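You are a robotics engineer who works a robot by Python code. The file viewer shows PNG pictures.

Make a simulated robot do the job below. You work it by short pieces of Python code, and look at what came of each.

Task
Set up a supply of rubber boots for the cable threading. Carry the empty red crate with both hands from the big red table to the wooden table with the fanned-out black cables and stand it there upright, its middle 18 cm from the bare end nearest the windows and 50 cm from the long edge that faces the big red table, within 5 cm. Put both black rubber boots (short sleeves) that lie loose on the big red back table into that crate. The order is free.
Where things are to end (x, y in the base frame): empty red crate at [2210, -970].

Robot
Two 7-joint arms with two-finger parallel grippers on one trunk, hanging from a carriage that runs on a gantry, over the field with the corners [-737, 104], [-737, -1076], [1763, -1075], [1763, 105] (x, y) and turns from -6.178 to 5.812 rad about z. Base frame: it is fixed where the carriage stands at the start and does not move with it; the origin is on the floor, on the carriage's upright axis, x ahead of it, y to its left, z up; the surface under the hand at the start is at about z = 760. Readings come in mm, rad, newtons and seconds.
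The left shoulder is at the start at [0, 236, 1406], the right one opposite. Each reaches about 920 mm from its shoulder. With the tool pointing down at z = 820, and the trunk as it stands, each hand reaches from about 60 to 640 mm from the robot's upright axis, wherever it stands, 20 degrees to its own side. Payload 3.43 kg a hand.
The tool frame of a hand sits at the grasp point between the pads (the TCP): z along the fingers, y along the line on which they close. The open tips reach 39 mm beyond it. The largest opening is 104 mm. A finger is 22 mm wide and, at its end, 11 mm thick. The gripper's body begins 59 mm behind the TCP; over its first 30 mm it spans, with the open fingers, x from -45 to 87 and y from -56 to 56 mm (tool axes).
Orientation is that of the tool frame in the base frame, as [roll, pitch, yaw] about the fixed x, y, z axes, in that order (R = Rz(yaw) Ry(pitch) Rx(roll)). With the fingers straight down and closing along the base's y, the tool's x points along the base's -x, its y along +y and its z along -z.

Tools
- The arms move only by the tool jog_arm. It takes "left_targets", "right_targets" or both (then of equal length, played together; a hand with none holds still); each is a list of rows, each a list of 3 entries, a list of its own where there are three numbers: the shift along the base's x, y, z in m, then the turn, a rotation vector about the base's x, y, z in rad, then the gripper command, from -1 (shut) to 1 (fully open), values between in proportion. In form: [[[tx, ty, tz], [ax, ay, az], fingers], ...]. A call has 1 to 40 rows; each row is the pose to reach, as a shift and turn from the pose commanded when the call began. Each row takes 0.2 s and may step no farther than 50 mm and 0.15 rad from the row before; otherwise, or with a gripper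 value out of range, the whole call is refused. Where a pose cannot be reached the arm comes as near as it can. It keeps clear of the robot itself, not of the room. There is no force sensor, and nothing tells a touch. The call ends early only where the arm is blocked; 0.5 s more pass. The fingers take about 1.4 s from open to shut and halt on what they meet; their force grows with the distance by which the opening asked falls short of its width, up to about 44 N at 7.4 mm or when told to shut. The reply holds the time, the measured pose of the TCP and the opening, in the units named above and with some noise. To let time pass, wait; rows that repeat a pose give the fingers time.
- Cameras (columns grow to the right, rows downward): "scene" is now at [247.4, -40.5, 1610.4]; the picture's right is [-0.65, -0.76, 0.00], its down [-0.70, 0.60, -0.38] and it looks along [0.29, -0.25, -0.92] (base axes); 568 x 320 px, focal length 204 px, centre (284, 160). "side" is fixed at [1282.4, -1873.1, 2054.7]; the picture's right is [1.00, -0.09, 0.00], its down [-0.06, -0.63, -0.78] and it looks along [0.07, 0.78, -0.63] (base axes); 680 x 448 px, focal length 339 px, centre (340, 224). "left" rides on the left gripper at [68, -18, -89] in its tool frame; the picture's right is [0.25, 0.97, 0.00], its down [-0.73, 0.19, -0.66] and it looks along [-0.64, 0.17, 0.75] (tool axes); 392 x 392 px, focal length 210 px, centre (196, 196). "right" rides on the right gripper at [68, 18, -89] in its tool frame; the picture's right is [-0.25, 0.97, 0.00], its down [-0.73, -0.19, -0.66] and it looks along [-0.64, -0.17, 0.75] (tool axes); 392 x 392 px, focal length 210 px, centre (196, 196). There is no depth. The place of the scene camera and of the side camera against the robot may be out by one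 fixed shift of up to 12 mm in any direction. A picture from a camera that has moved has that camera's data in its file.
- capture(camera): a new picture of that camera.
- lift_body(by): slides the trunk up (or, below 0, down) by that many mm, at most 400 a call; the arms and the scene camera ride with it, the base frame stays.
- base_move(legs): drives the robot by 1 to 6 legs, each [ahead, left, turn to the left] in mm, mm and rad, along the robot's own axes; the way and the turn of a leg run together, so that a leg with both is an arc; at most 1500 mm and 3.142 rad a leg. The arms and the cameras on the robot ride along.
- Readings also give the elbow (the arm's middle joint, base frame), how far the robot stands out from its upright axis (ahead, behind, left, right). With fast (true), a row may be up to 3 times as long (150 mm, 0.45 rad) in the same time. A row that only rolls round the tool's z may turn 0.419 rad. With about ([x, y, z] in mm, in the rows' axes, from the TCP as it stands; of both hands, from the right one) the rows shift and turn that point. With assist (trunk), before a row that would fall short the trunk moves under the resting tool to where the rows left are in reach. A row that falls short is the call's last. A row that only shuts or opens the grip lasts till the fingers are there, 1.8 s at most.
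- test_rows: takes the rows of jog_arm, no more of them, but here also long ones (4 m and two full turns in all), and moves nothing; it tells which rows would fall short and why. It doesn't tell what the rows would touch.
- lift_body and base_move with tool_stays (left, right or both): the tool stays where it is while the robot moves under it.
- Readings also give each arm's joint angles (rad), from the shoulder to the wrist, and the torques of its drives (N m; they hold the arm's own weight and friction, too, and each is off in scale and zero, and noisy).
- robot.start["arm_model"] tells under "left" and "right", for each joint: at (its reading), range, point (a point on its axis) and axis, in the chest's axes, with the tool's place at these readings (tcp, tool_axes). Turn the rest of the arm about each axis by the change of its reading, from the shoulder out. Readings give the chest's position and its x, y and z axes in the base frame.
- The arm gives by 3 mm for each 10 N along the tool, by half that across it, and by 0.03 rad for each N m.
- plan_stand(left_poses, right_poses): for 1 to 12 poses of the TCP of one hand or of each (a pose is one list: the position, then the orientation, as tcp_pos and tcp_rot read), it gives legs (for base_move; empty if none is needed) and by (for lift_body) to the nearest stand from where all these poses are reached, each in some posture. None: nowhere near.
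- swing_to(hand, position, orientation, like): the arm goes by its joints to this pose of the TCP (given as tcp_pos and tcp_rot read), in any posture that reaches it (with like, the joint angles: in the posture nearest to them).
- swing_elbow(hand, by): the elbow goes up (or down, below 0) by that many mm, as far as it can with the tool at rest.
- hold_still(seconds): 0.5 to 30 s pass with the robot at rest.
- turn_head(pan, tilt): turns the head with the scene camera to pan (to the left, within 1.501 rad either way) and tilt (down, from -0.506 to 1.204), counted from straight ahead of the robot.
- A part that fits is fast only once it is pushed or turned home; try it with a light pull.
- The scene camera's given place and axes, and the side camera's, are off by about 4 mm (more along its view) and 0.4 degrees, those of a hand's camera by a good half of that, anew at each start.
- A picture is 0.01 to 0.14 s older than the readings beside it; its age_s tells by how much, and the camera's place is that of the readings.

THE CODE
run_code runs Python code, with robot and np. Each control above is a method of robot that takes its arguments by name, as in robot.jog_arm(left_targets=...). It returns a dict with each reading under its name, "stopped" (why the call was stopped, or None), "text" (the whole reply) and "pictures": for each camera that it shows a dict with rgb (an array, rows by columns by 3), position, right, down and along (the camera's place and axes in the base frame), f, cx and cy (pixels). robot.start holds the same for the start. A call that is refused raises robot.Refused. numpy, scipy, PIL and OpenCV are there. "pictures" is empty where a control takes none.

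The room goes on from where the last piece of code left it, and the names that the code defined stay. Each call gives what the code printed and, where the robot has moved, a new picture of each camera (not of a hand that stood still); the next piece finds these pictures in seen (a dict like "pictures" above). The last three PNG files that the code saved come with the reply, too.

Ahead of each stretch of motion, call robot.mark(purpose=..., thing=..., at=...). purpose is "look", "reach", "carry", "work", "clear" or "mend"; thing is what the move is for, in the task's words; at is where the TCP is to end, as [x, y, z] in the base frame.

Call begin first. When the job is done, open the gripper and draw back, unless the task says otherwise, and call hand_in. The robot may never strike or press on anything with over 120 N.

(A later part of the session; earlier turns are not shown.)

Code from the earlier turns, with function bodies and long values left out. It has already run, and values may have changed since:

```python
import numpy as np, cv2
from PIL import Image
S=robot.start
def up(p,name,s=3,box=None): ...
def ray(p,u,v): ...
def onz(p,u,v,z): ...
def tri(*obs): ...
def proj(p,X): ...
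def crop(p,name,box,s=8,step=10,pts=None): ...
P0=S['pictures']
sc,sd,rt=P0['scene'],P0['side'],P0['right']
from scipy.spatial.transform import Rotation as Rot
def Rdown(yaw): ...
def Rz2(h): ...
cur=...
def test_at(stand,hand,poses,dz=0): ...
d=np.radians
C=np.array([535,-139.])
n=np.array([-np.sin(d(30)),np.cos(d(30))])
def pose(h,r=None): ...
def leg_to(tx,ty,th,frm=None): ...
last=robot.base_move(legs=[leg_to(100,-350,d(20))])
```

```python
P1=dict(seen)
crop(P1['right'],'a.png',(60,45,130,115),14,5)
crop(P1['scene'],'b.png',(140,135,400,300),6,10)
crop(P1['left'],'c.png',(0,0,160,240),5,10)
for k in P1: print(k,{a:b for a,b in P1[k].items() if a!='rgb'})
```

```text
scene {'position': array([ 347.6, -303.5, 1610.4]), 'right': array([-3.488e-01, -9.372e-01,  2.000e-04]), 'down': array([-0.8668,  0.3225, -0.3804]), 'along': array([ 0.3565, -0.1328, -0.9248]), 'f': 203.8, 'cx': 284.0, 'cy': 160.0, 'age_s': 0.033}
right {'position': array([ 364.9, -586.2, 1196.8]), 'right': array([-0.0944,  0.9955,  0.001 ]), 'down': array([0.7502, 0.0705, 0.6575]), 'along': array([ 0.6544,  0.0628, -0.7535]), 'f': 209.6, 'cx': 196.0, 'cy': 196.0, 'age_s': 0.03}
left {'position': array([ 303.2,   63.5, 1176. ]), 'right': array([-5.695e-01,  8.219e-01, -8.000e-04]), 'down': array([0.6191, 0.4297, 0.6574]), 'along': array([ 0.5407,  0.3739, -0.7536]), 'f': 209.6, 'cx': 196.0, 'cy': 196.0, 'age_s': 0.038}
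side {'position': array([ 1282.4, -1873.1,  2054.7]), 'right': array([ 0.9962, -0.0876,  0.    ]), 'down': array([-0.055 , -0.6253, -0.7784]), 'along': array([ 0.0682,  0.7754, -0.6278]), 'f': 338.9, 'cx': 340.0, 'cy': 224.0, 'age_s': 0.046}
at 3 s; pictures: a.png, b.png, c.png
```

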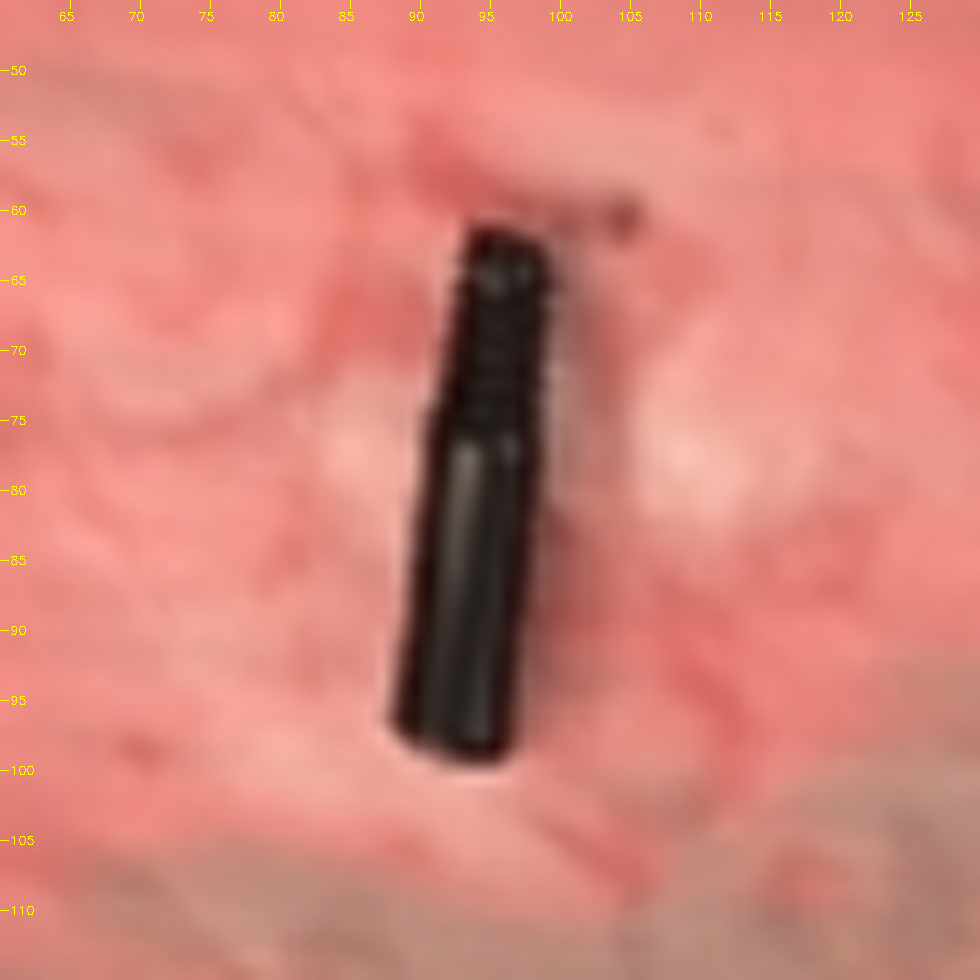

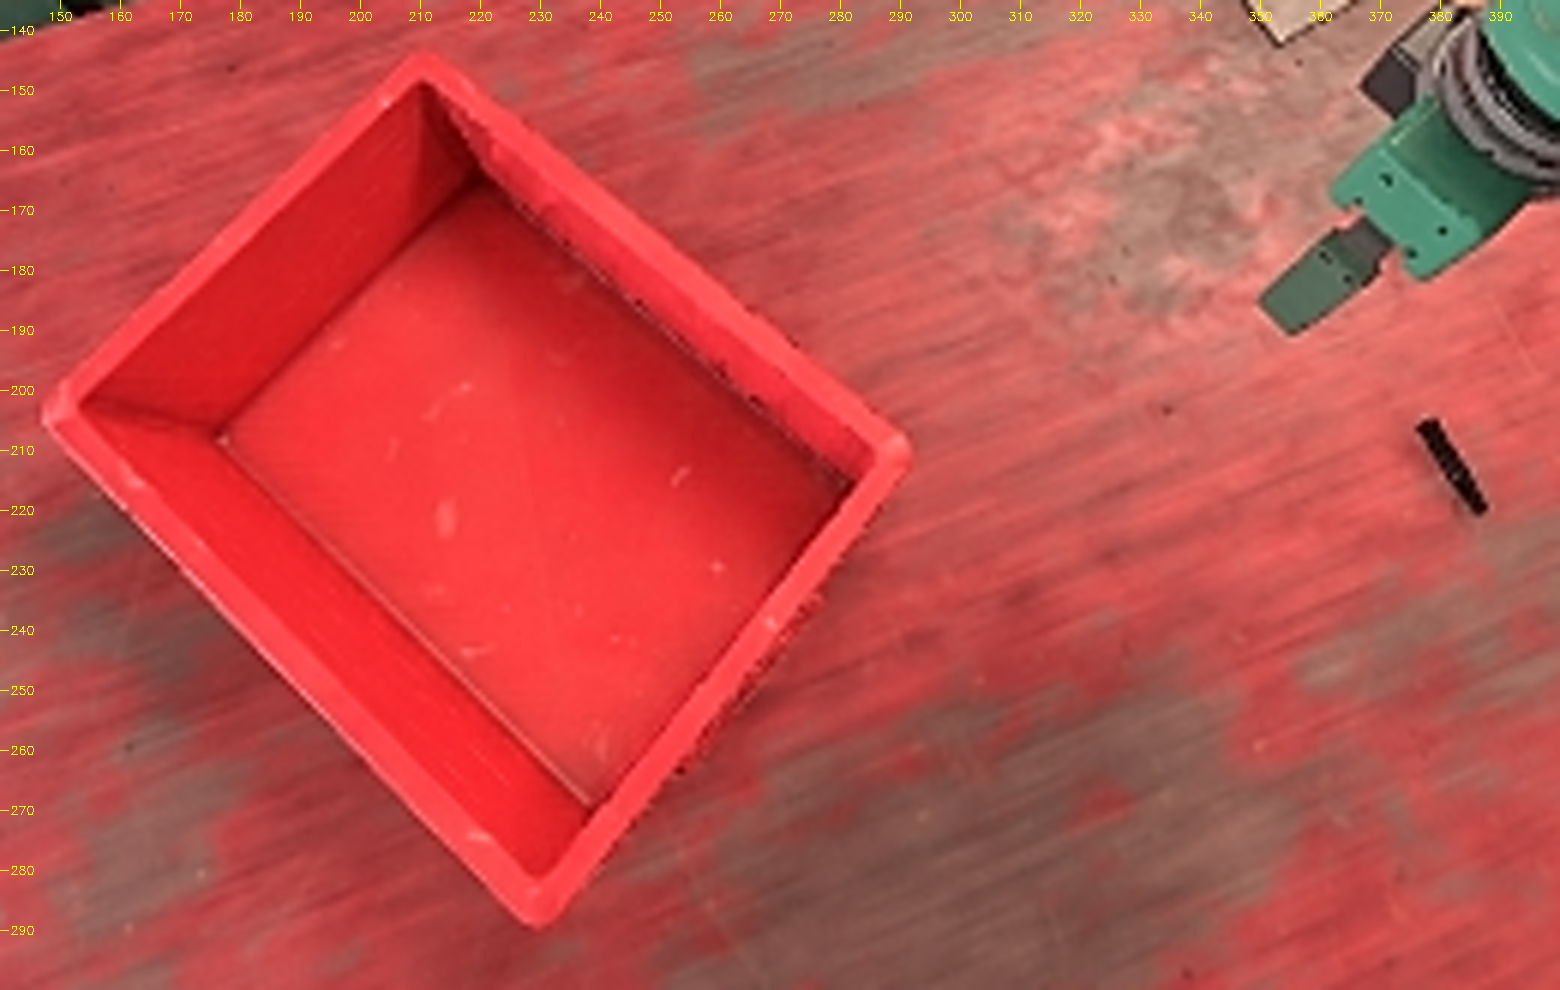

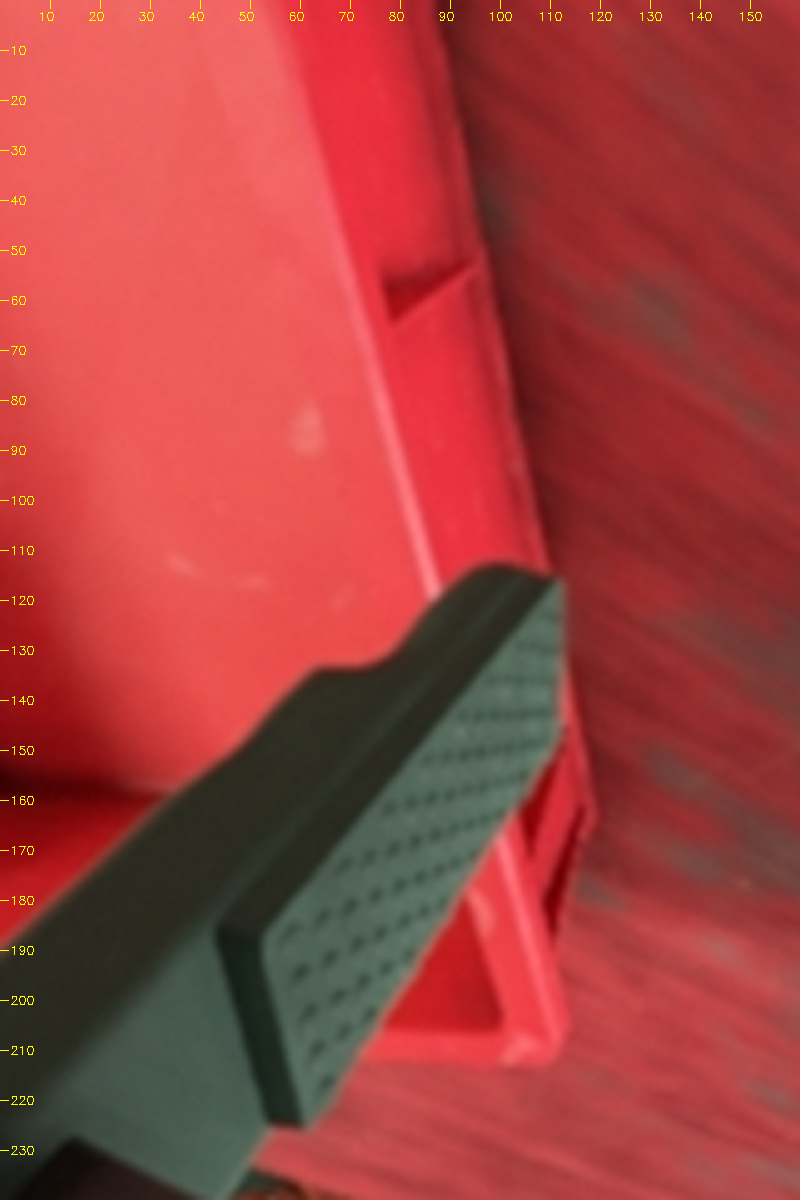

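```python
sc1,rt1,lf1=P1['scene'],P1['right'],P1['left']
print('b2 thin',tri((rt,65.7,196.9),(rt1,96.4,62)), onz(rt1,96.4,62,767).round(1), 'thick',onz(rt1,92.3,98.5,767).round(1))
print('b1 thick',tri((sc,377.9,127.2),(sc1,377.6,205.5)),'thin',tri((sc,388.7,134.6),(sc1,386.8,220.3)), onz(sc1,377.6,205.5,767).round(),onz(sc1,386.8,220.3,767).round())
for nme,a,b in [('A',(224,119.3),(210.2,148.3)),('B',(312.3,146.5),(285.8,211)),('C',(291.5,214),(229.8,282)),('D',(192,178.5),(153,202))]:
    print(nme,tri((sc,*a),(sc1,*b)),onz(sc1,*b,900).round())
print('D left',onz(lf1,100.5,206.5,900).round(),tri((lf1,100.5,206.5),(sc1,153,202)))
print('Abottom',tri((sc,232,138),(sc1,220.5,165.5)))
print('left outer edge',[onz(lf1,u,v,900).round() for u,v in [(54,0),(70,60),(87,118),(111,205)]])
print('rib', onz(lf1,77,60,885).round())
crop(P1['right'],'a.png',(290,40,392,210),7,10)
```

```text
b2 thin (array([ 445.6, -755.4,  761.9]), [0.9, 0.9]) [ 445.3 -752.8  767. ] thick [ 507.7 -773.8  767. ]
b1 thick (array([ 348.6, -709.8,  776.4]), [1.4, 1.4]) thin (array([ 287.9, -706.9,  789.8]), [0.4, 0.4]) [ 350. -714.  767.] [ 286. -718.  767.]
A (array([ 759.9, -157.9,  910.4]), [0.5, 0.5]) [ 767. -156.  900.]
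B (array([ 440.1, -345.4,  909.8]), [1.3, 1.3]) [ 443. -346.  900.]
C (array([ 303.3, -117.9,  916.1]), [2.6, 2.6]) [ 305. -113.  900.]
D (array([627.4,  70.5, 909.3]), [1.1, 1.1]) [632.  76. 900.]
D left [622.  72. 900.] (array([631.3,  74.5, 895.5]), [4.0, 4.0])
Abottom (array([ 745.4, -152.2,  775.5]), [3.2, 3.2])
left outer edge [array([373., -54., 900.]), array([416., -30., 900.]), array([471.,   4., 900.]), array([607.,  86., 900.])]
rib [417. -28. 885.]
at 3 s; pictures: a.png
```

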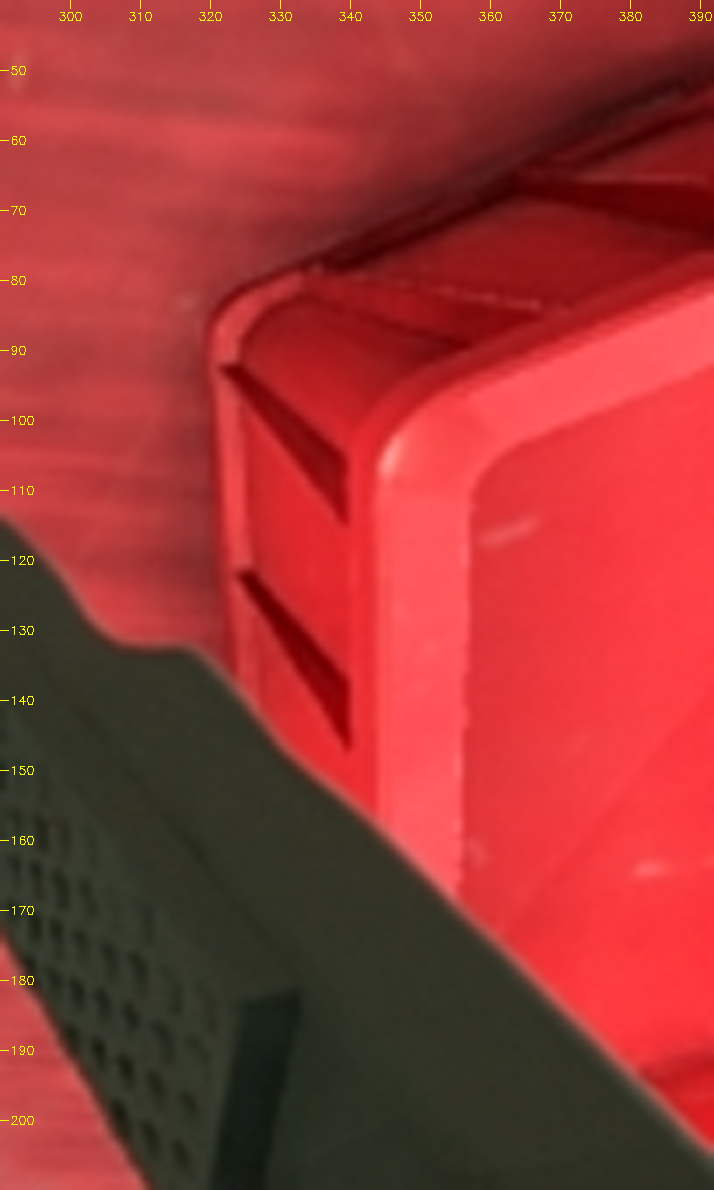

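```python
from scipy.spatial.transform import Slerp
cmd={h:[*pose(h),1.0] for h in ('left','right')}
def G(mm): return float(np.clip(mm/52-1,-1,1))
def dense(h,wps,blend=40):
    P=[cmd[h][0]]+[np.array(w[0],float) for w in wps]
    R=[cmd[h][1]]+[w[1] for w in wps]; Gs=[cmd[h][2]]+[w[2] for w in wps]
    L=[max(np.linalg.norm(P[i+1]-P[i]),(R[i+1]*R[i].inv()).magnitude()*330,1e-3) for i in range(len(wps))]
    s=np.r_[0,np.cumsum(L)]; ss=np.linspace(0,s[-1],max(int(s[-1]),2)+1)
    V=np.array([np.r_[P[i],(R[i]*R[0].inv()).as_rotvec(),Gs[i]] for i in range(len(P))])
    D=np.stack([np.interp(ss,s,V[:,k]) for k in range(7)],1)
    if blend and len(wps)>1:
        b=min(int(blend),len(D)-1); ext=np.vstack([2*D[0]-D[b:0:-1],D,2*D[-1]-D[-2:-b-2:-1]])
        k=np.hanning(2*b+1);k/=k.sum()
        D=np.stack([np.convolve(ext[:,j],k,'valid') for j in range(7)],1)
    return D,s[-1]
def prof(n,ramp=2.0):
    v=np.array([min(1,(i+1)/(ramp+.5),(n-i)/(ramp+.5)) for i in range(n)]); return np.cumsum(v)/v.sum()
def rows_for(plan,step=45,blend=40):
    Ds={h:dense(h,w,blend) for h,w in plan.items()}
    L=max(v[1] for v in Ds.values()); n=1
    while np.diff(np.r_[0,prof(n)]).max()*L>step: n+=1
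    out={}
    for h,(D,_) in Ds.items():
        rs=[]
        for f in prof(n):
            x=np.array([np.interp(f*(len(D)-1),np.arange(len(D)),D[:,k]) for k in range(7)])
            rs.append([((x[:3]-cmd[h][0])/1000).tolist(),x[3:6].tolist(),float(np.clip(x[6],-1,1))])
        out[h+'_targets']=rs
    return out
def brief(r):
    print('t',r['time_s'],'stopped',r['stopped'])
    for h in('left','right'):
        print(h,r[h+'_tcp_pos'],r[h+'_tcp_rot'],'gap',r[h+'_finger_gap'],'q',r[h+'_joint angles'],'tau',r[h+'_joint torques'],'elbow',r[h+'_elbow'])
    print('base',r['robot x, y, heading'],'chest',r['chest position'])
def go(plan,step=45,blend=40,grip=None,test=True):
    global last
    rows=rows_for(plan,step,blend)
    if grip is not None:
        for h in plan: rows[h+'_targets'].append(rows[h+'_targets'][-1][:2]+[grip])
    if test:
        t=robot.test_rows(**rows)['text']
        if 'every row is in reach' not in t: print('NOT MOVED:',t); return None
    last=robot.jog_arm(**rows)
    for h,w in plan.items(): cmd[h]=[np.array(w[-1][0],float),w[-1][1],w[-1][2] if grip is None else grip]
    if last['stopped']:
        print(last['text'])
        for h in plan: cmd[h][0],cmd[h][1]=pose(h)
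    brief(last); return last
robot.mark(purpose='reach',thing='black rubber boot',at=[481,-765,802])
go({'right':[([481,-765,900],Rdown(d(-18.5)),G(48)),([481,-765,850],Rdown(d(-18.5)),G(44))]})
```

```text
t 5.6 stopped None
left [360.5, 104.2, 1085.4] [3.14, 0.001, -2.791] gap 103.9 q [0.25, -0.461, 1.154, 1.354, 1.894, 2.81, 1.644] tau [0.23, 10.89, 14.88, 7.53, 0.18, 0.01, 0.21] elbow [67.3, -97.7, 1158.9]
right [483.3, -764.8, 847.5] [3.141, -0.002, 2.818] gap 44.3 q [0.922, -0.325, 0.298, 1.625, 2.505, 1.953, 2.255] tau [-0.38, 8.72, 11.65, 9.84, 0.08, -0.15, 0.06] elbow [166.3, -565.4, 1091.4]
base [104.3, -349.6, 0.353] chest [101.7, -350.1, 1406.8]
at 6 s; pictures: scene, right, side
```

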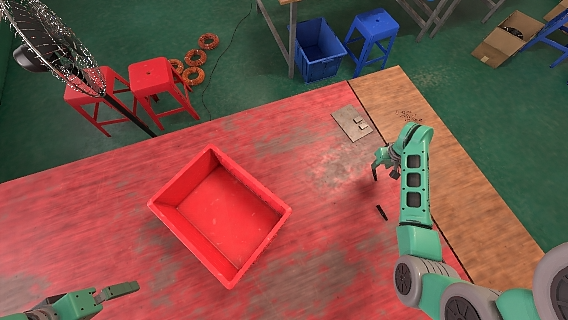

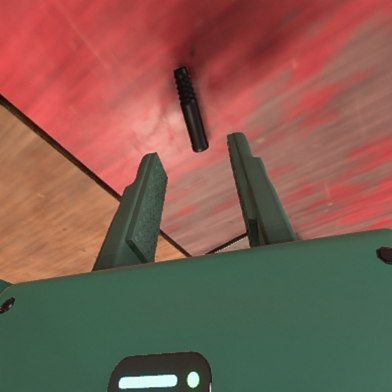

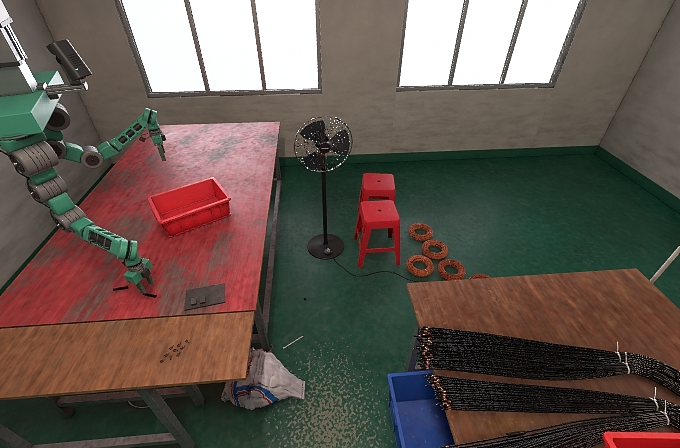

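```python
P2=dict(seen); rt2=P2['right']
crop(rt2,'a.png',(130,55,260,175),8,10)
print(rt2['position'],rt2['age_s'])
r=robot.capture(camera='right'); print(r['text'])
```

```text
[ 426.2 -729.3  939.7] 0.031
taken
at 6 s; pictures: a.png
```

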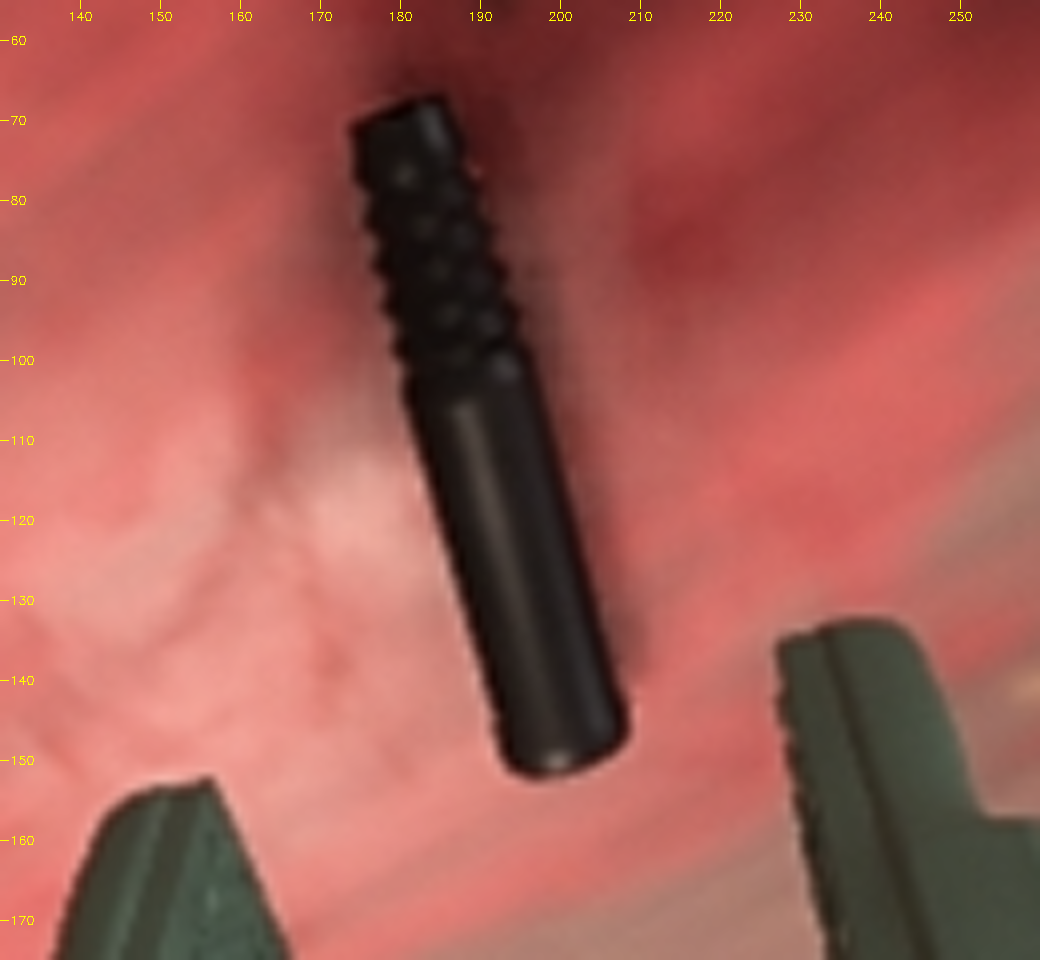

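```python
print(tri((rt1,96.4,62.2),(rt2,179.6,69.8)),tri((rt1,92.4,97.6),(rt2,200.5,147.3)))
print(tri((rt,65.7,197.5),(rt2,179.6,69.8)))
print(onz(rt2,179.6,69.8,767).round(1),onz(rt2,200.5,147.3,767).round(1))
print('width',np.linalg.norm(onz(rt2,186.3,123,767)-onz(rt2,201.7,119,767)))
def ortho(p,x0,x1,y0,y1,z,res=1.0):
    xs=np.arange(x0,x1,res);ys=np.arange(y1,y0,-res);X,Y=np.meshgrid(xs,ys)
    D=np.stack([X,Y,np.full_like(X,z)],-1)-p['position'];zz=D@p['along']
    u=p['cx']+p['f']*(D@p['right'])/zz-.5;v=p['cy']+p['f']*(D@p['down'])/zz-.5
    return cv2.remap(np.asarray(p['rgb']).astype(np.uint8),u.astype(np.float32),v.astype(np.float32),cv2.INTER_CUBIC)
ims=[ortho(p,380,620,-900,-660,760,0.6) for p in (rt,rt1,rt2)]
Image.fromarray(np.hstack(ims)).save('a.png')
# fingertip corners in tool frame
p,R=pose('right')
for uv in [(156.5,152.3),(227.2,135.6)]:
    q=onz(rt2,*uv,rt2['position'][2]-89-39); print(R.inv().apply(q-p).round(1))
print(R.inv().apply(rt2['position']-p))
```

```text
(array([ 446.9, -757.2,  756.6]), [0.7, 0.7]) (array([ 510.8, -779.4,  753.4]), [0.4, 0.4])
(array([ 445.7, -756.2,  763.1]), [0.3, 0.3])
[ 445.1 -755.8  767. ] [ 505. -776.  767.]
width 13.280579721131753
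[  2.9 -28.9  35.8]
[ 2.7 19.9 35.8]
[ 65.6088367   15.55572174 -92.05976357]
at 6 s; pictures: a.png
```

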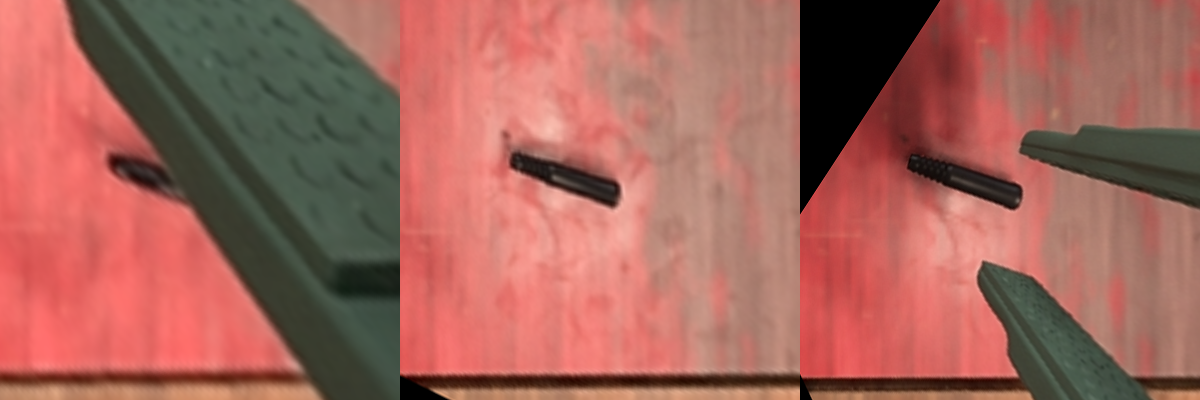

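```python
crop(rt1,'a.png',(20,100,140,290),6,10)
crop(rt1,'b.png',(260,100,380,250),6,10)
crop(rt2,'c.png',(85,120,305,280),6,10)
def sweep(pa,pb,x0,x1,y0,y1,zs=np.arange(735,790,1.)):
    out=[]
    for z in zs:
        a=ortho(pa,x0,x1,y0,y1,z).astype(np.float32);b=ortho(pb,x0,x1,y0,y1,z).astype(np.float32)
        f=lambda i:(lambda g:cv2.GaussianBlur(g,(0,0),1.5)-cv2.GaussianBlur(g,(0,0),8))(np.log(i[...,1]+10)-np.log(i[...,0]+10))
        a=f(a);b=f(b);m=8
        c=cv2.matchTemplate(a,b[m:-m,m:-m],cv2.TM_CCOEFF_NORMED);_,mx,_,loc=cv2.minMaxLoc(c)
        out.append((np.hypot(loc[0]-m,loc[1]-m),-c[m,m],z,mx,loc[0]-m,loc[1]-m))
    out.sort(key=lambda t:t[1]);return np.round(out[0],2)
print(sweep(rt1,rt2,510,620,-715,-640))
print(sweep(rt,rt1,400,520,-560,-440))
print(sweep(rt,rt1,380,480,-660,-560))
print(sweep(sc,sc1,200,400,-520,-380), sweep(sc,sc1,600,850,-600,-380),sweep(sc,sc1,250,600,150,350))
print(sweep(P0['left'],lf1,400,560,180,320))
print(sweep(rt1,sc1,420,650,-600,-420))
```

```text
[  1.    -0.88 756.     0.89   0.    -1.  ]
[ 1.00e+00 -6.30e-01  7.55e+02  6.40e-01  0.00e+00  1.00e+00]
[ 8.54e+00 -5.00e-02  7.62e+02  9.00e-02 -3.00e+00 -8.00e+00]
[ 2.24e+00 -1.90e-01  7.44e+02  2.10e-01  2.00e+00  1.00e+00] [  2.24  -0.91 773.     0.95  -1.     2.  ] [ 2.24e+00 -3.80e-01  7.67e+02  4.00e-01 -1.00e+00  2.00e+00]
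[ 0.0e+00 -6.5e-01  7.6e+02  6.5e-01  0.0e+00  0.0e+00]
[ 5.39e+00 -3.70e-01  7.57e+02  4.10e-01 -2.00e+00 -5.00e+00]
at 6 s; pictures: a.png, b.png, c.png
```

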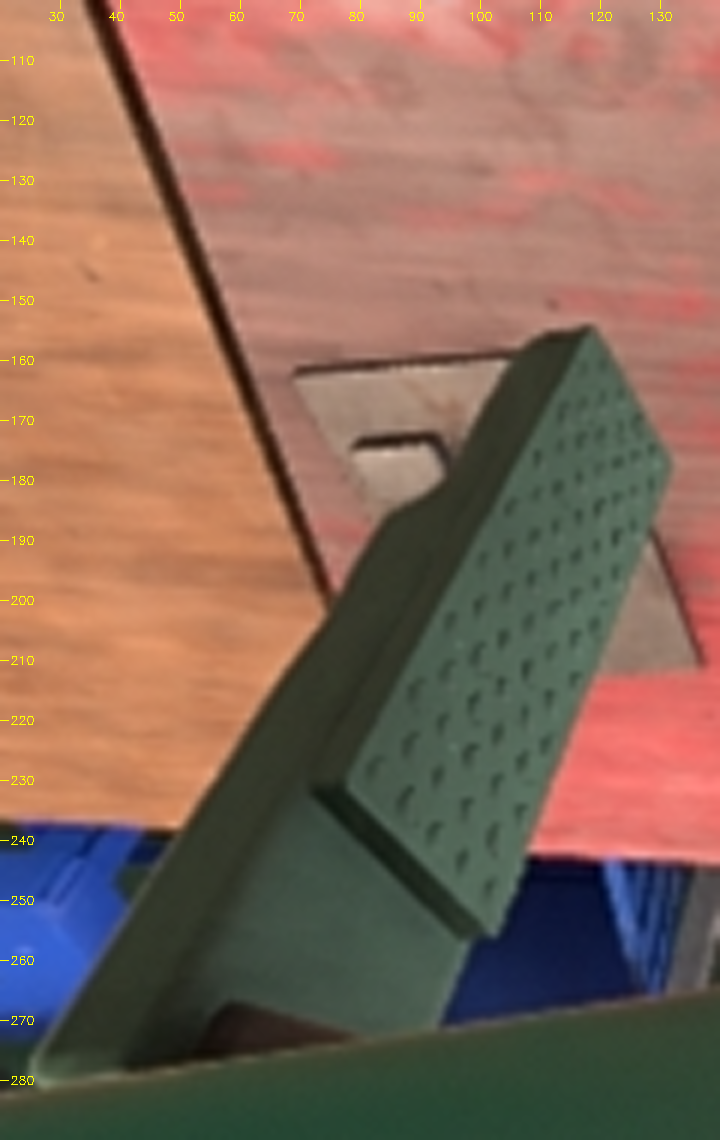

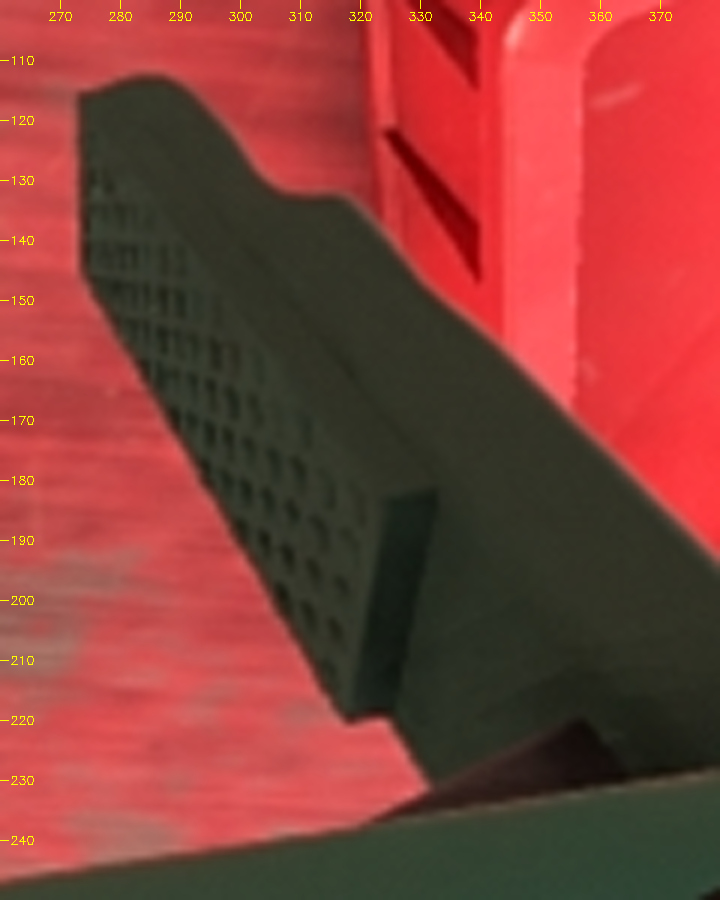

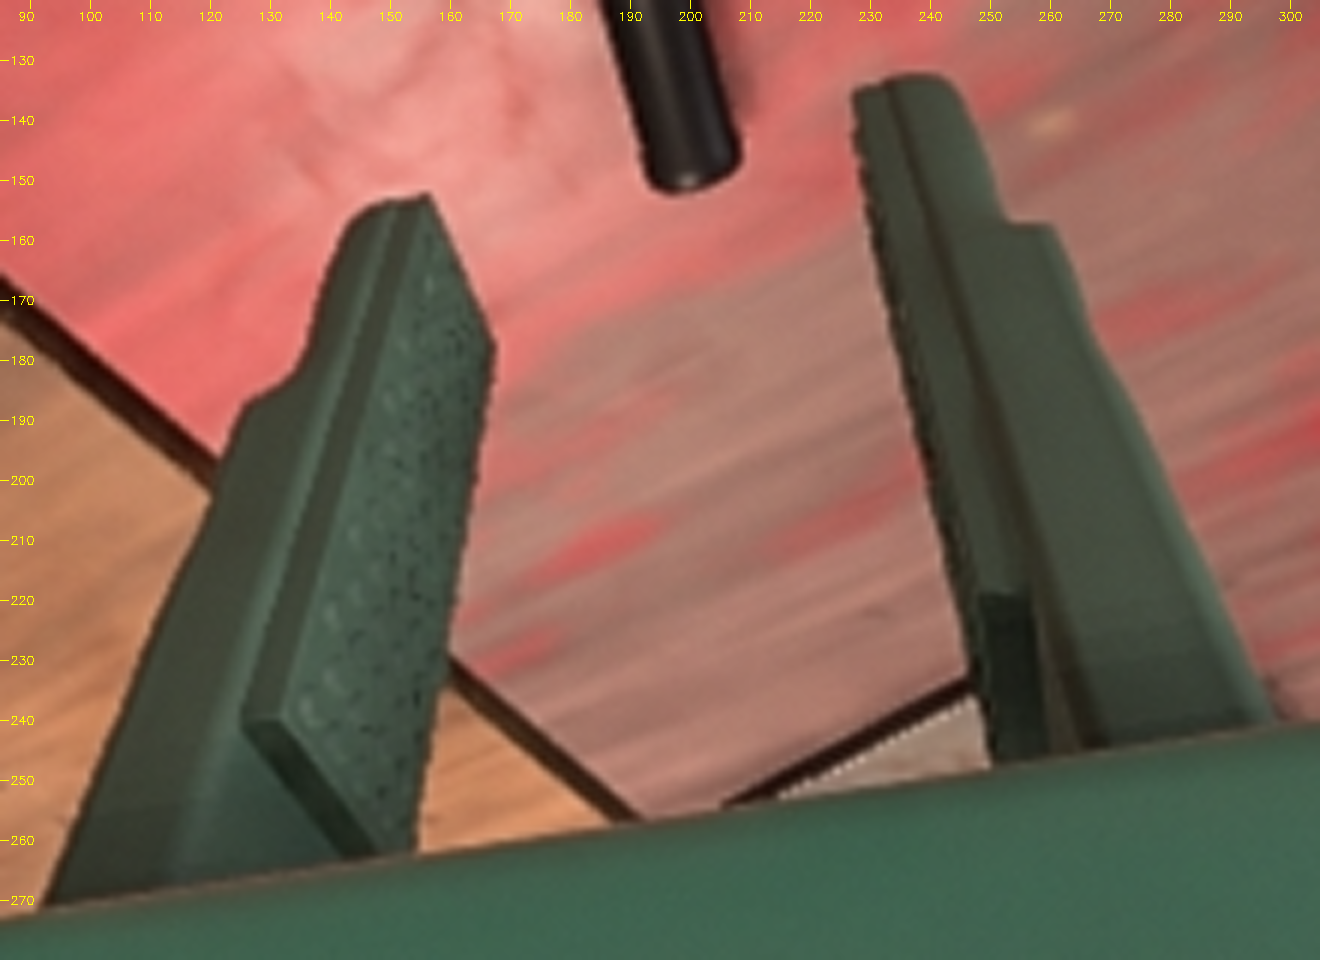

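```python
p0,R0=pose('right',S)
tc={'position':R0.inv().apply(rt['position']-p0),'right':R0.inv().apply(rt['right']),'down':R0.inv().apply(rt['down']),'along':R0.inv().apply(rt['along']),'f':rt['f'],'cx':196,'cy':196}
print(tc)
def pair(a,b,gap):
    t2=dict(tc);t2['position']=tc['position']-np.array([0,gap,0])
    return tri((tc,*a),(t2,*b))
print('open tip near',pair((118.3,154.2),(272.8,115.6),104))
print('open tip far',pair((132,177),(273.3,145.3),104))
print('open root near',pair((77.5,230),(324,183.5),104))
print('open root far',pair((103,255.5),(317.7,220.3),104))
print('44 tip near',pair((156.3,152.2),(227,135.3),44.3))
print('44 root near',pair((132,239.5),(248.3,218.8),44.3))
```

```text
{'position': array([ 66.99319176,  16.58456791, -89.62652713]), 'right': array([-0.25339409,  0.96739436, -0.00234073]), 'down': array([-0.72902205, -0.19254343, -0.65689418]), 'along': array([-0.63583245, -0.16475842,  0.75396336]), 'f': 209.6, 'cx': 196, 'cy': 196}
open tip near (array([  9.6, -53.7,  38.8]), [0.0, 0.0])
open tip far (array([-11.2, -53.6,  39.5]), [0.1, 0.1])
open root near (array([  9.3, -53.6, -28.4]), [0.0, 0.0])
open root far (array([-11.8, -53.4, -28.2]), [0.0, 0.0])
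44 tip near (array([ 10.2, -23.5,  26.5]), [0.1, 0.1])
44 root near (array([ 10. , -23.6, -39.8]), [0.1, 0.1])
at 6 s; pictures: none, as the robot has not moved
```

```python
from scipy.optimize import least_squares
def feat(i):
    i=i.astype(np.float32);g=np.log(i[...,1]+10)-np.log(i[...,0]+10)*0.5
    return cv2.GaussianBlur(g,(0,0),1.2)-cv2.GaussianBlur(g,(0,0),7)
def valid(p,x0,x1,y0,y1,z):
    im=np.asarray(p['rgb']).astype(int);m=((im[...,0]>im[...,1]+8)&(im[...,0]>70)&~((im[...,0]>2.9*im[...,1]))).astype(np.uint8)*255
    m=cv2.erode(m,np.ones((5,5)));q=dict(p);q['rgb']=np.dstack([m]*3)
    return ortho(q,x0,x1,y0,y1,z)[...,0]>200
def matches(pa,pb,box,z=757,w=22,m=8,thr=.7):
    a=feat(ortho(pa,*box,z));b=feat(ortho(pb,*box,z));va=valid(pa,*box,z)&valid(pb,*box,z);out=[]
    for i in range(w+m,a.shape[0]-w-m,16):
        for j in range(w+m,a.shape[1]-w-m,16):
            if va[i-w-4:i+w+4,j-w-4:j+w+4].mean()<.995: continue
            c=cv2.matchTemplate(b[i-w-m:i+w+m+1,j-w-m:j+w+m+1],a[i-w:i+w+1,j-w:j+w+1],cv2.TM_CCOEFF_NORMED)
            _,mx,_,(u,v)=cv2.minMaxLoc(c)
            if mx<thr or min(u,v)==0 or max(u,v)==2*m: continue
            du=.5*(c[v,u-1]-c[v,u+1])/(c[v,u-1]-2*mx+c[v,u+1]);dv=.5*(c[v-1,u]-c[v+1,u])/(c[v-1,u]-2*mx+c[v+1,u])
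            Xa=np.array([box[0]+j,box[3]-i,z]);Xb=Xa+[u-m+du,-(v-m+dv),0]
            out.append((proj(pa,Xa),proj(pb,Xb)))
    return out
def adj(p,x):
    M=np.array([p['right'],p['down'],p['along']]).T;M2=M@Rot.from_rotvec(x[:3]).as_matrix()
    q=dict(p);q['position']=p['position']+M@x[3:6];q['right'],q['down'],q['along']=M2.T;return q
def bundle(cams,prs):
    def res(x):
        cs=[adj(c,x[:6]+x[7+6*i:13+6*i]) for i,c in enumerate(cams)];r=[]
        for (i,j),ms in prs.items():
            for a,b in ms: r+=list((onz(cs[i],*a,x[6])-onz(cs[j],*b,x[6]))[:2]/1.2)
        r+=list(x[:3]/.004)+list(x[3:6]/2.)
        for i in range(len(cams)): r+=list(x[7+6*i:10+6*i]/.001)+list(x[10+6*i:13+6*i]/.5)
        return np.array(r)
    x0=np.zeros(7+6*len(cams));x0[6]=757
    s=least_squares(res,x0,loss='soft_l1',x_scale=np.r_[[.004]*3,[2]*3,2,([.001]*3+[.5]*3)*len(cams)])
    cov=np.linalg.inv(s.jac.T@s.jac);print(s.x[:7].round(4),np.sqrt(np.diag(cov))[:7].round(4),np.std(s.fun));return s.x
cams=[rt,rt1,rt2];box=(300,950,-1100,-250)
prs={(i,j):matches(cams[i],cams[j],box) for i,j in[(0,1),(1,2),(0,2)]}
print({k:len(v) for k,v in prs.items()})
xb=bundle(cams,prs)
c1,c2=adj(rt1,xb[:6]+xb[13:19]),adj(rt2,xb[:6]+xb[19:25])
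print(tri((c1,96.4,62.2),(c2,179.6,69.8)),tri((c1,92.4,97.6),(c2,200.5,147.3)))
print(onz(c2,179.6,69.8,xb[6]+7),onz(c2,200.5,147.3,xb[6]+7))
```

```text
{(0, 1): 253, (1, 2): 35, (0, 2): 22}
[-4.000000e-04  0.000000e+00  2.000000e-04  6.477000e-01 -1.418400e+00
 -1.171600e+00  7.571551e+02] [1.5000e-03 1.6000e-03 1.8000e-03 1.4000e+00 2.0277e+00 2.1092e+00
 2.6939e+00] 0.6719286972658425
(array([ 444.4, -754.5,  762.3]), [0.0, 0.0]) (array([ 505.7, -775.2,  762.2]), [0.1, 0.1])
[ 444.15482582 -754.18743313  764.15507062] [ 504.87935699 -774.70184822  764.15507062]
at 6 s; pictures: none, as the robot has not moved
```

```python
robot.mark(purpose='reach',thing='black rubber boot',at=[479,-766,781])
go({'right':[([479,-766,781.5],Rdown(d(-18.7)),G(28))]},step=25,grip=G(7))
```

```text
t 7.9 stopped None
left [360.3, 103.8, 1085.1] [3.14, 0.001, -2.791] gap 103.9 q [0.25, -0.461, 1.152, 1.354, 1.895, 2.81, 1.644] tau [-0.23, 11.01, 14.46, 7.02, 0.15, 0.09, 0.16] elbow [67.3, -97.7, 1158.9]
right [480.9, -767.2, 783.6] [-3.141, 0.0, 2.812] gap 14.9 q [0.929, -0.25, 0.201, 1.482, 2.615, 1.721, 2.365] tau [-1.17, 8.22, 9.9, 8.14, 0.37, -0.43, 0.06] elbow [176.3, -568.5, 1084.6]
base [104.2, -349.6, 0.353] chest [101.5, -350.4, 1406.8]
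at 8 s; pictures: scene, right, side
```

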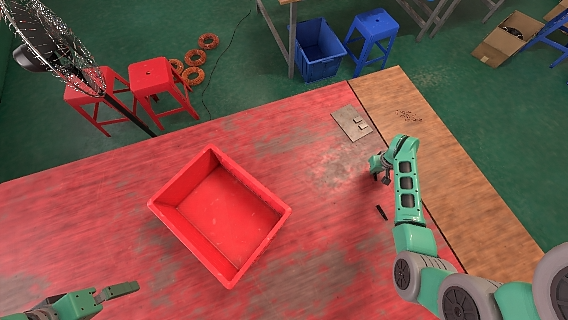

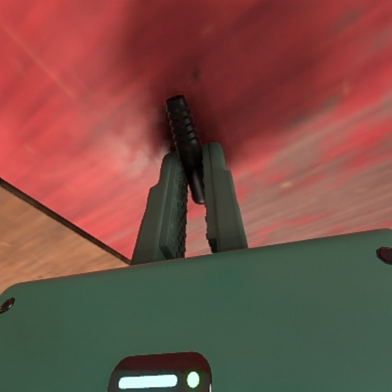

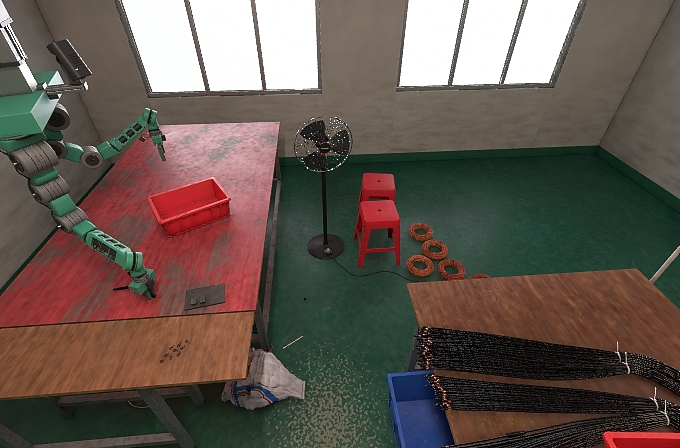

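```python
P3=dict(seen);rt3=P3['right']
crop(rt3,'a.png',(130,80,260,270),6,10)
print(rt3['position'])
c3=adj(rt3,xb[:6])
print(tri((c2,179.6,69.8),(c3,175.3,99)))
```

```text
[ 424.  -730.5  873.5]
(array([ 443.4, -754. ,  767.6]), [0.5, 0.5])
at 8 s; pictures: a.png
```

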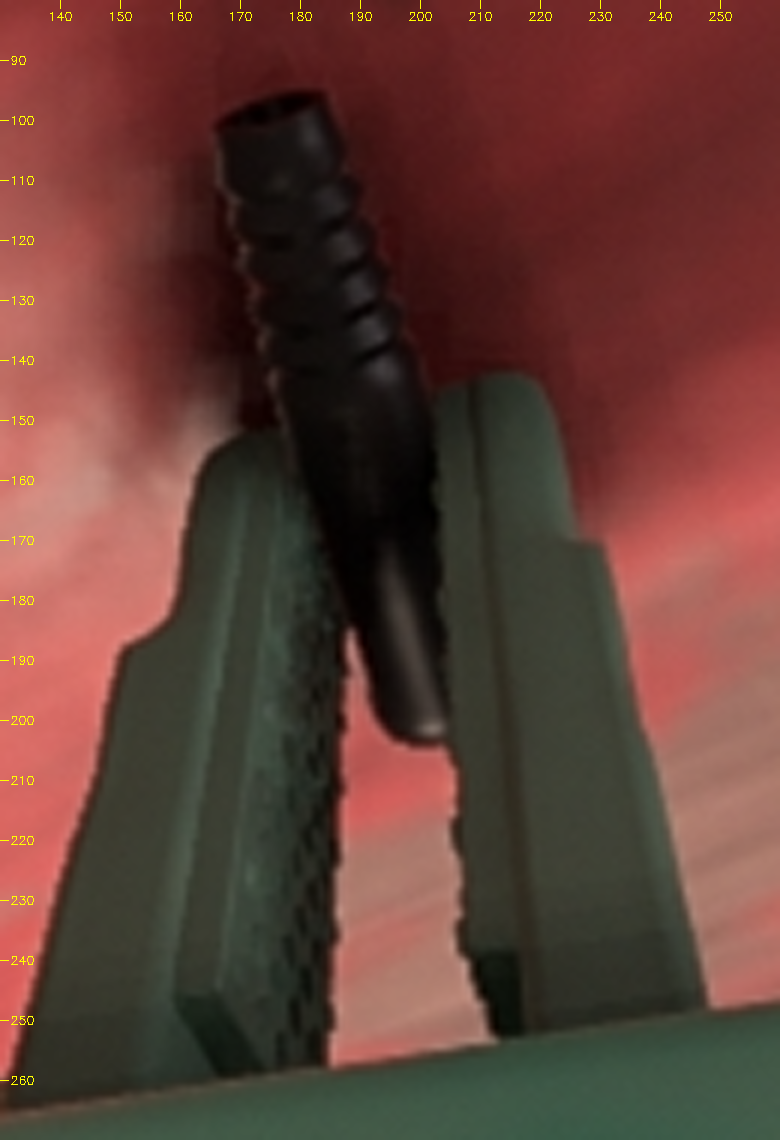

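```python
robot.mark(purpose='carry',thing='black rubber boot',at=[535,-105,796])
g=G(7)
go({'right':[([479,-766,880],Rdown(d(-18.7)),g),([500,-520,975],Rdown(d(3)),g),([535,-105,975],Rdown(d(30)),g),([535,-105,796],Rdown(d(30)),g)]},step=46,blend=70)
```

```text
NOT MOVED: right hand would fall short: row 21, 22, 23 (row 21: joint 7 at its end (1 is at the shoulder); short by 7.0 mm and 0.0 rad; another posture of the arm reaches the last pose; with assist the robot looks for a place from which the rows are in reach)
at 8 s; pictures: scene, side
```

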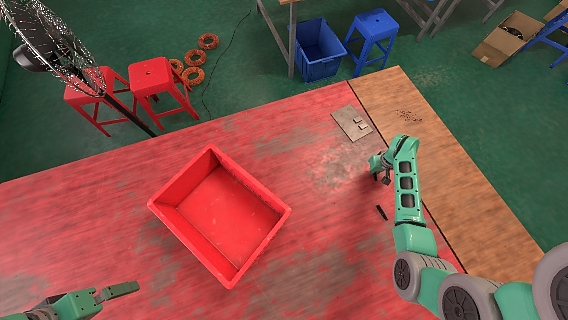

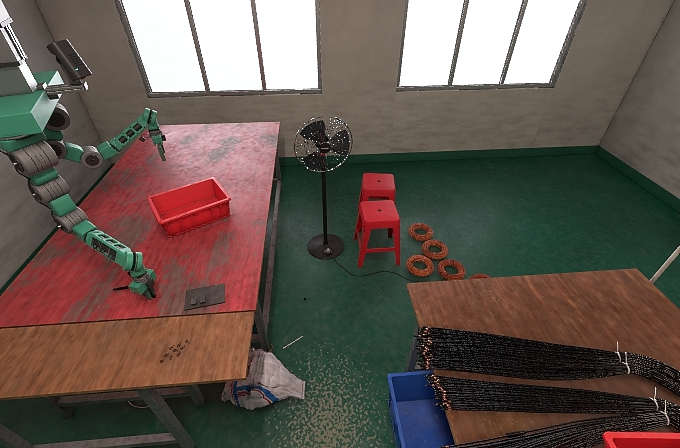

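```python
go({'right':[([479,-766,880],Rdown(d(-18.7)),g),([500,-520,975],Rdown(d(10)),g),([535,-120,975],Rdown(d(45)),g),([535,-120,796],Rdown(d(45)),g)]},step=46,blend=70)
```

```text
t 13.0 stopped None
left [360.4, 104.1, 1085.3] [3.14, 0.001, -2.791] gap 103.9 q [0.25, -0.461, 1.154, 1.356, 1.894, 2.81, 1.644] tau [0.29, 10.8, 14.83, 7.0, 0.25, -0.01, 0.08] elbow [67.3, -97.7, 1158.9]
right [533.3, -119.6, 794.9] [-3.141, 0.001, -2.351] gap 14.9 q [-0.559, 0.716, -0.093, 0.599, 2.726, 1.445, 2.847] tau [-0.11, 22.92, 15.12, 8.99, 0.08, -0.11, 0.07] elbow [323.2, -389.4, 1174.2]
base [104.2, -349.7, 0.353] chest [101.6, -350.2, 1406.8]
at 13 s; pictures: scene, right, side
```

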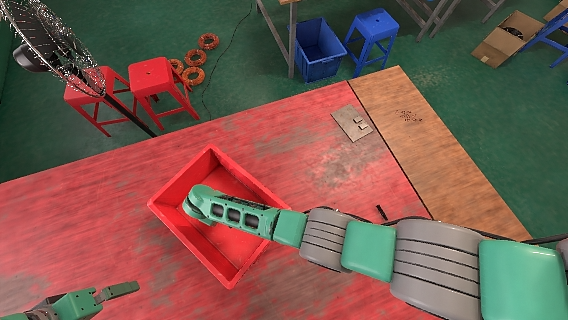

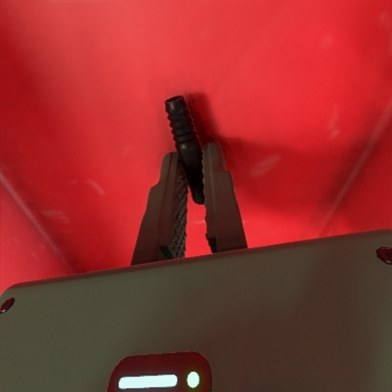

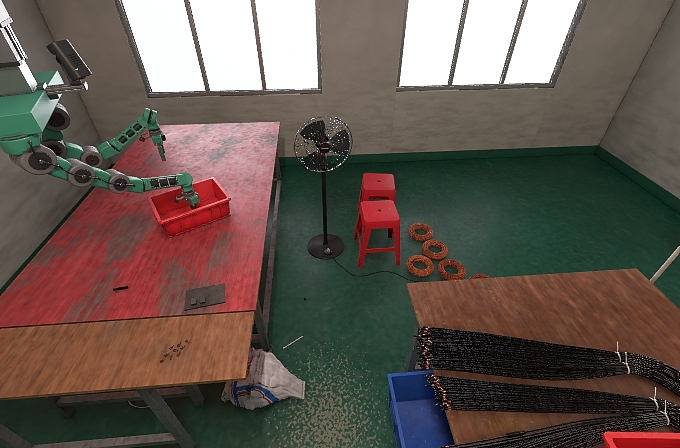

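```python
P4=dict(seen)
robot.mark(purpose='clear',thing='black rubber boot',at=[535,-120,975])
last=robot.jog_arm(right_targets=[[[0,0,0],[0,0,0],G(32)]]); cmd['right'][2]=G(32)
P4b=last['pictures']; print(last['right_finger_gap'])
robot.mark(purpose='reach',thing='black rubber boot',at=[324,-708,783])
go({'right':[([535,-120,985],Rdown(d(45)),G(40)),([410,-480,975],Rdown(d(20)),G(40)),([324,-708,890],Rdown(d(5.5)),G(40)),([324,-708,840],Rdown(d(5.5)),G(40))]},step=46,blend=70)
```

```text
32.3
t 18.6 stopped None
left [360.5, 104.2, 1085.4] [3.14, 0.001, -2.791] gap 103.9 q [0.25, -0.454, 1.133, 1.367, 1.906, 2.798, 1.655] tau [-0.59, 10.85, 15.03, 6.92, 0.24, -0.03, 0.13] elbow [71.1, -95.4, 1163.1]
right [325.4, -707.7, 839.0] [3.141, 0.005, -3.043] gap 39.9 q [1.119, -0.787, 0.202, 2.025, 2.616, 1.728, 1.745] tau [-1.38, -0.56, 7.31, 10.32, 0.01, -0.11, 0.09] elbow [57.6, -452.5, 1140.3]
base [104.2, -349.6, 0.353] chest [101.5, -350.2, 1410.0]
at 19 s; pictures: scene, right, side
```

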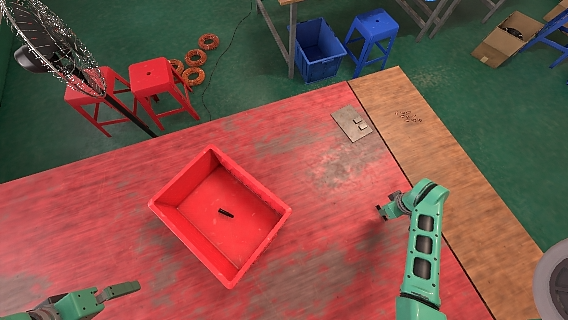

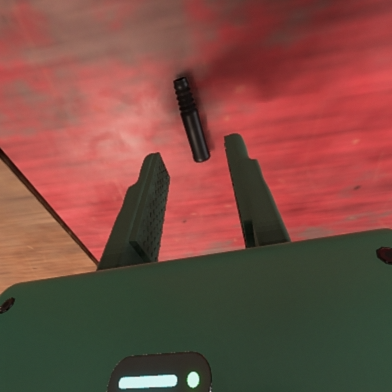

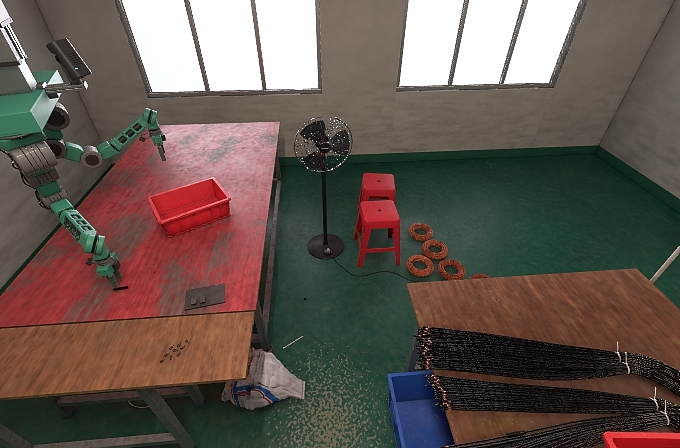

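```python
P5=dict(seen);rt5=P5['right'];c5=adj(rt5,xb[:6])
def boot_ends(p,box):
    im=np.asarray(p['rgb']).astype(int);m=np.zeros(im.shape[:2],np.uint8)
    sub=im[box[1]:box[3],box[0]:box[2]];m[box[1]:box[3],box[0]:box[2]]=(sub[...,0]<75)&(sub[...,0]-sub[...,1]<30)
    n,lab,st,_=cv2.connectedComponentsWithStats(m);k=1+np.argmax(st[1:,4]);v,u=np.nonzero(lab==k)
    X=np.array([onz(p,a+.5,b+.5,767) for a,b in zip(u,v)])[:,:2];c=X.mean(0);w=np.linalg.svd(X-c)[2][0];w*=np.sign(w[0])
    t=(X-c)@w;return (c+w*t.min()).round(1),(c+w*t.max()).round(1),np.degrees(np.arctan2(w[1],w[0])).round(1)
print(boot_ends(c5,(168,65,218,168)), 'first boot for comparison',boot_ends(c2,(168,60,215,158)))
crop(rt5,'a.png',(130,55,260,185),7,10)
```

```text
(array([ 283.2, -713.2]), array([ 352.4, -706.7]), np.float64(5.3)) first boot for comparison (array([ 443.2, -753.1]), array([ 507.1, -774.9]), np.float64(-18.8))
at 19 s; pictures: a.png
```

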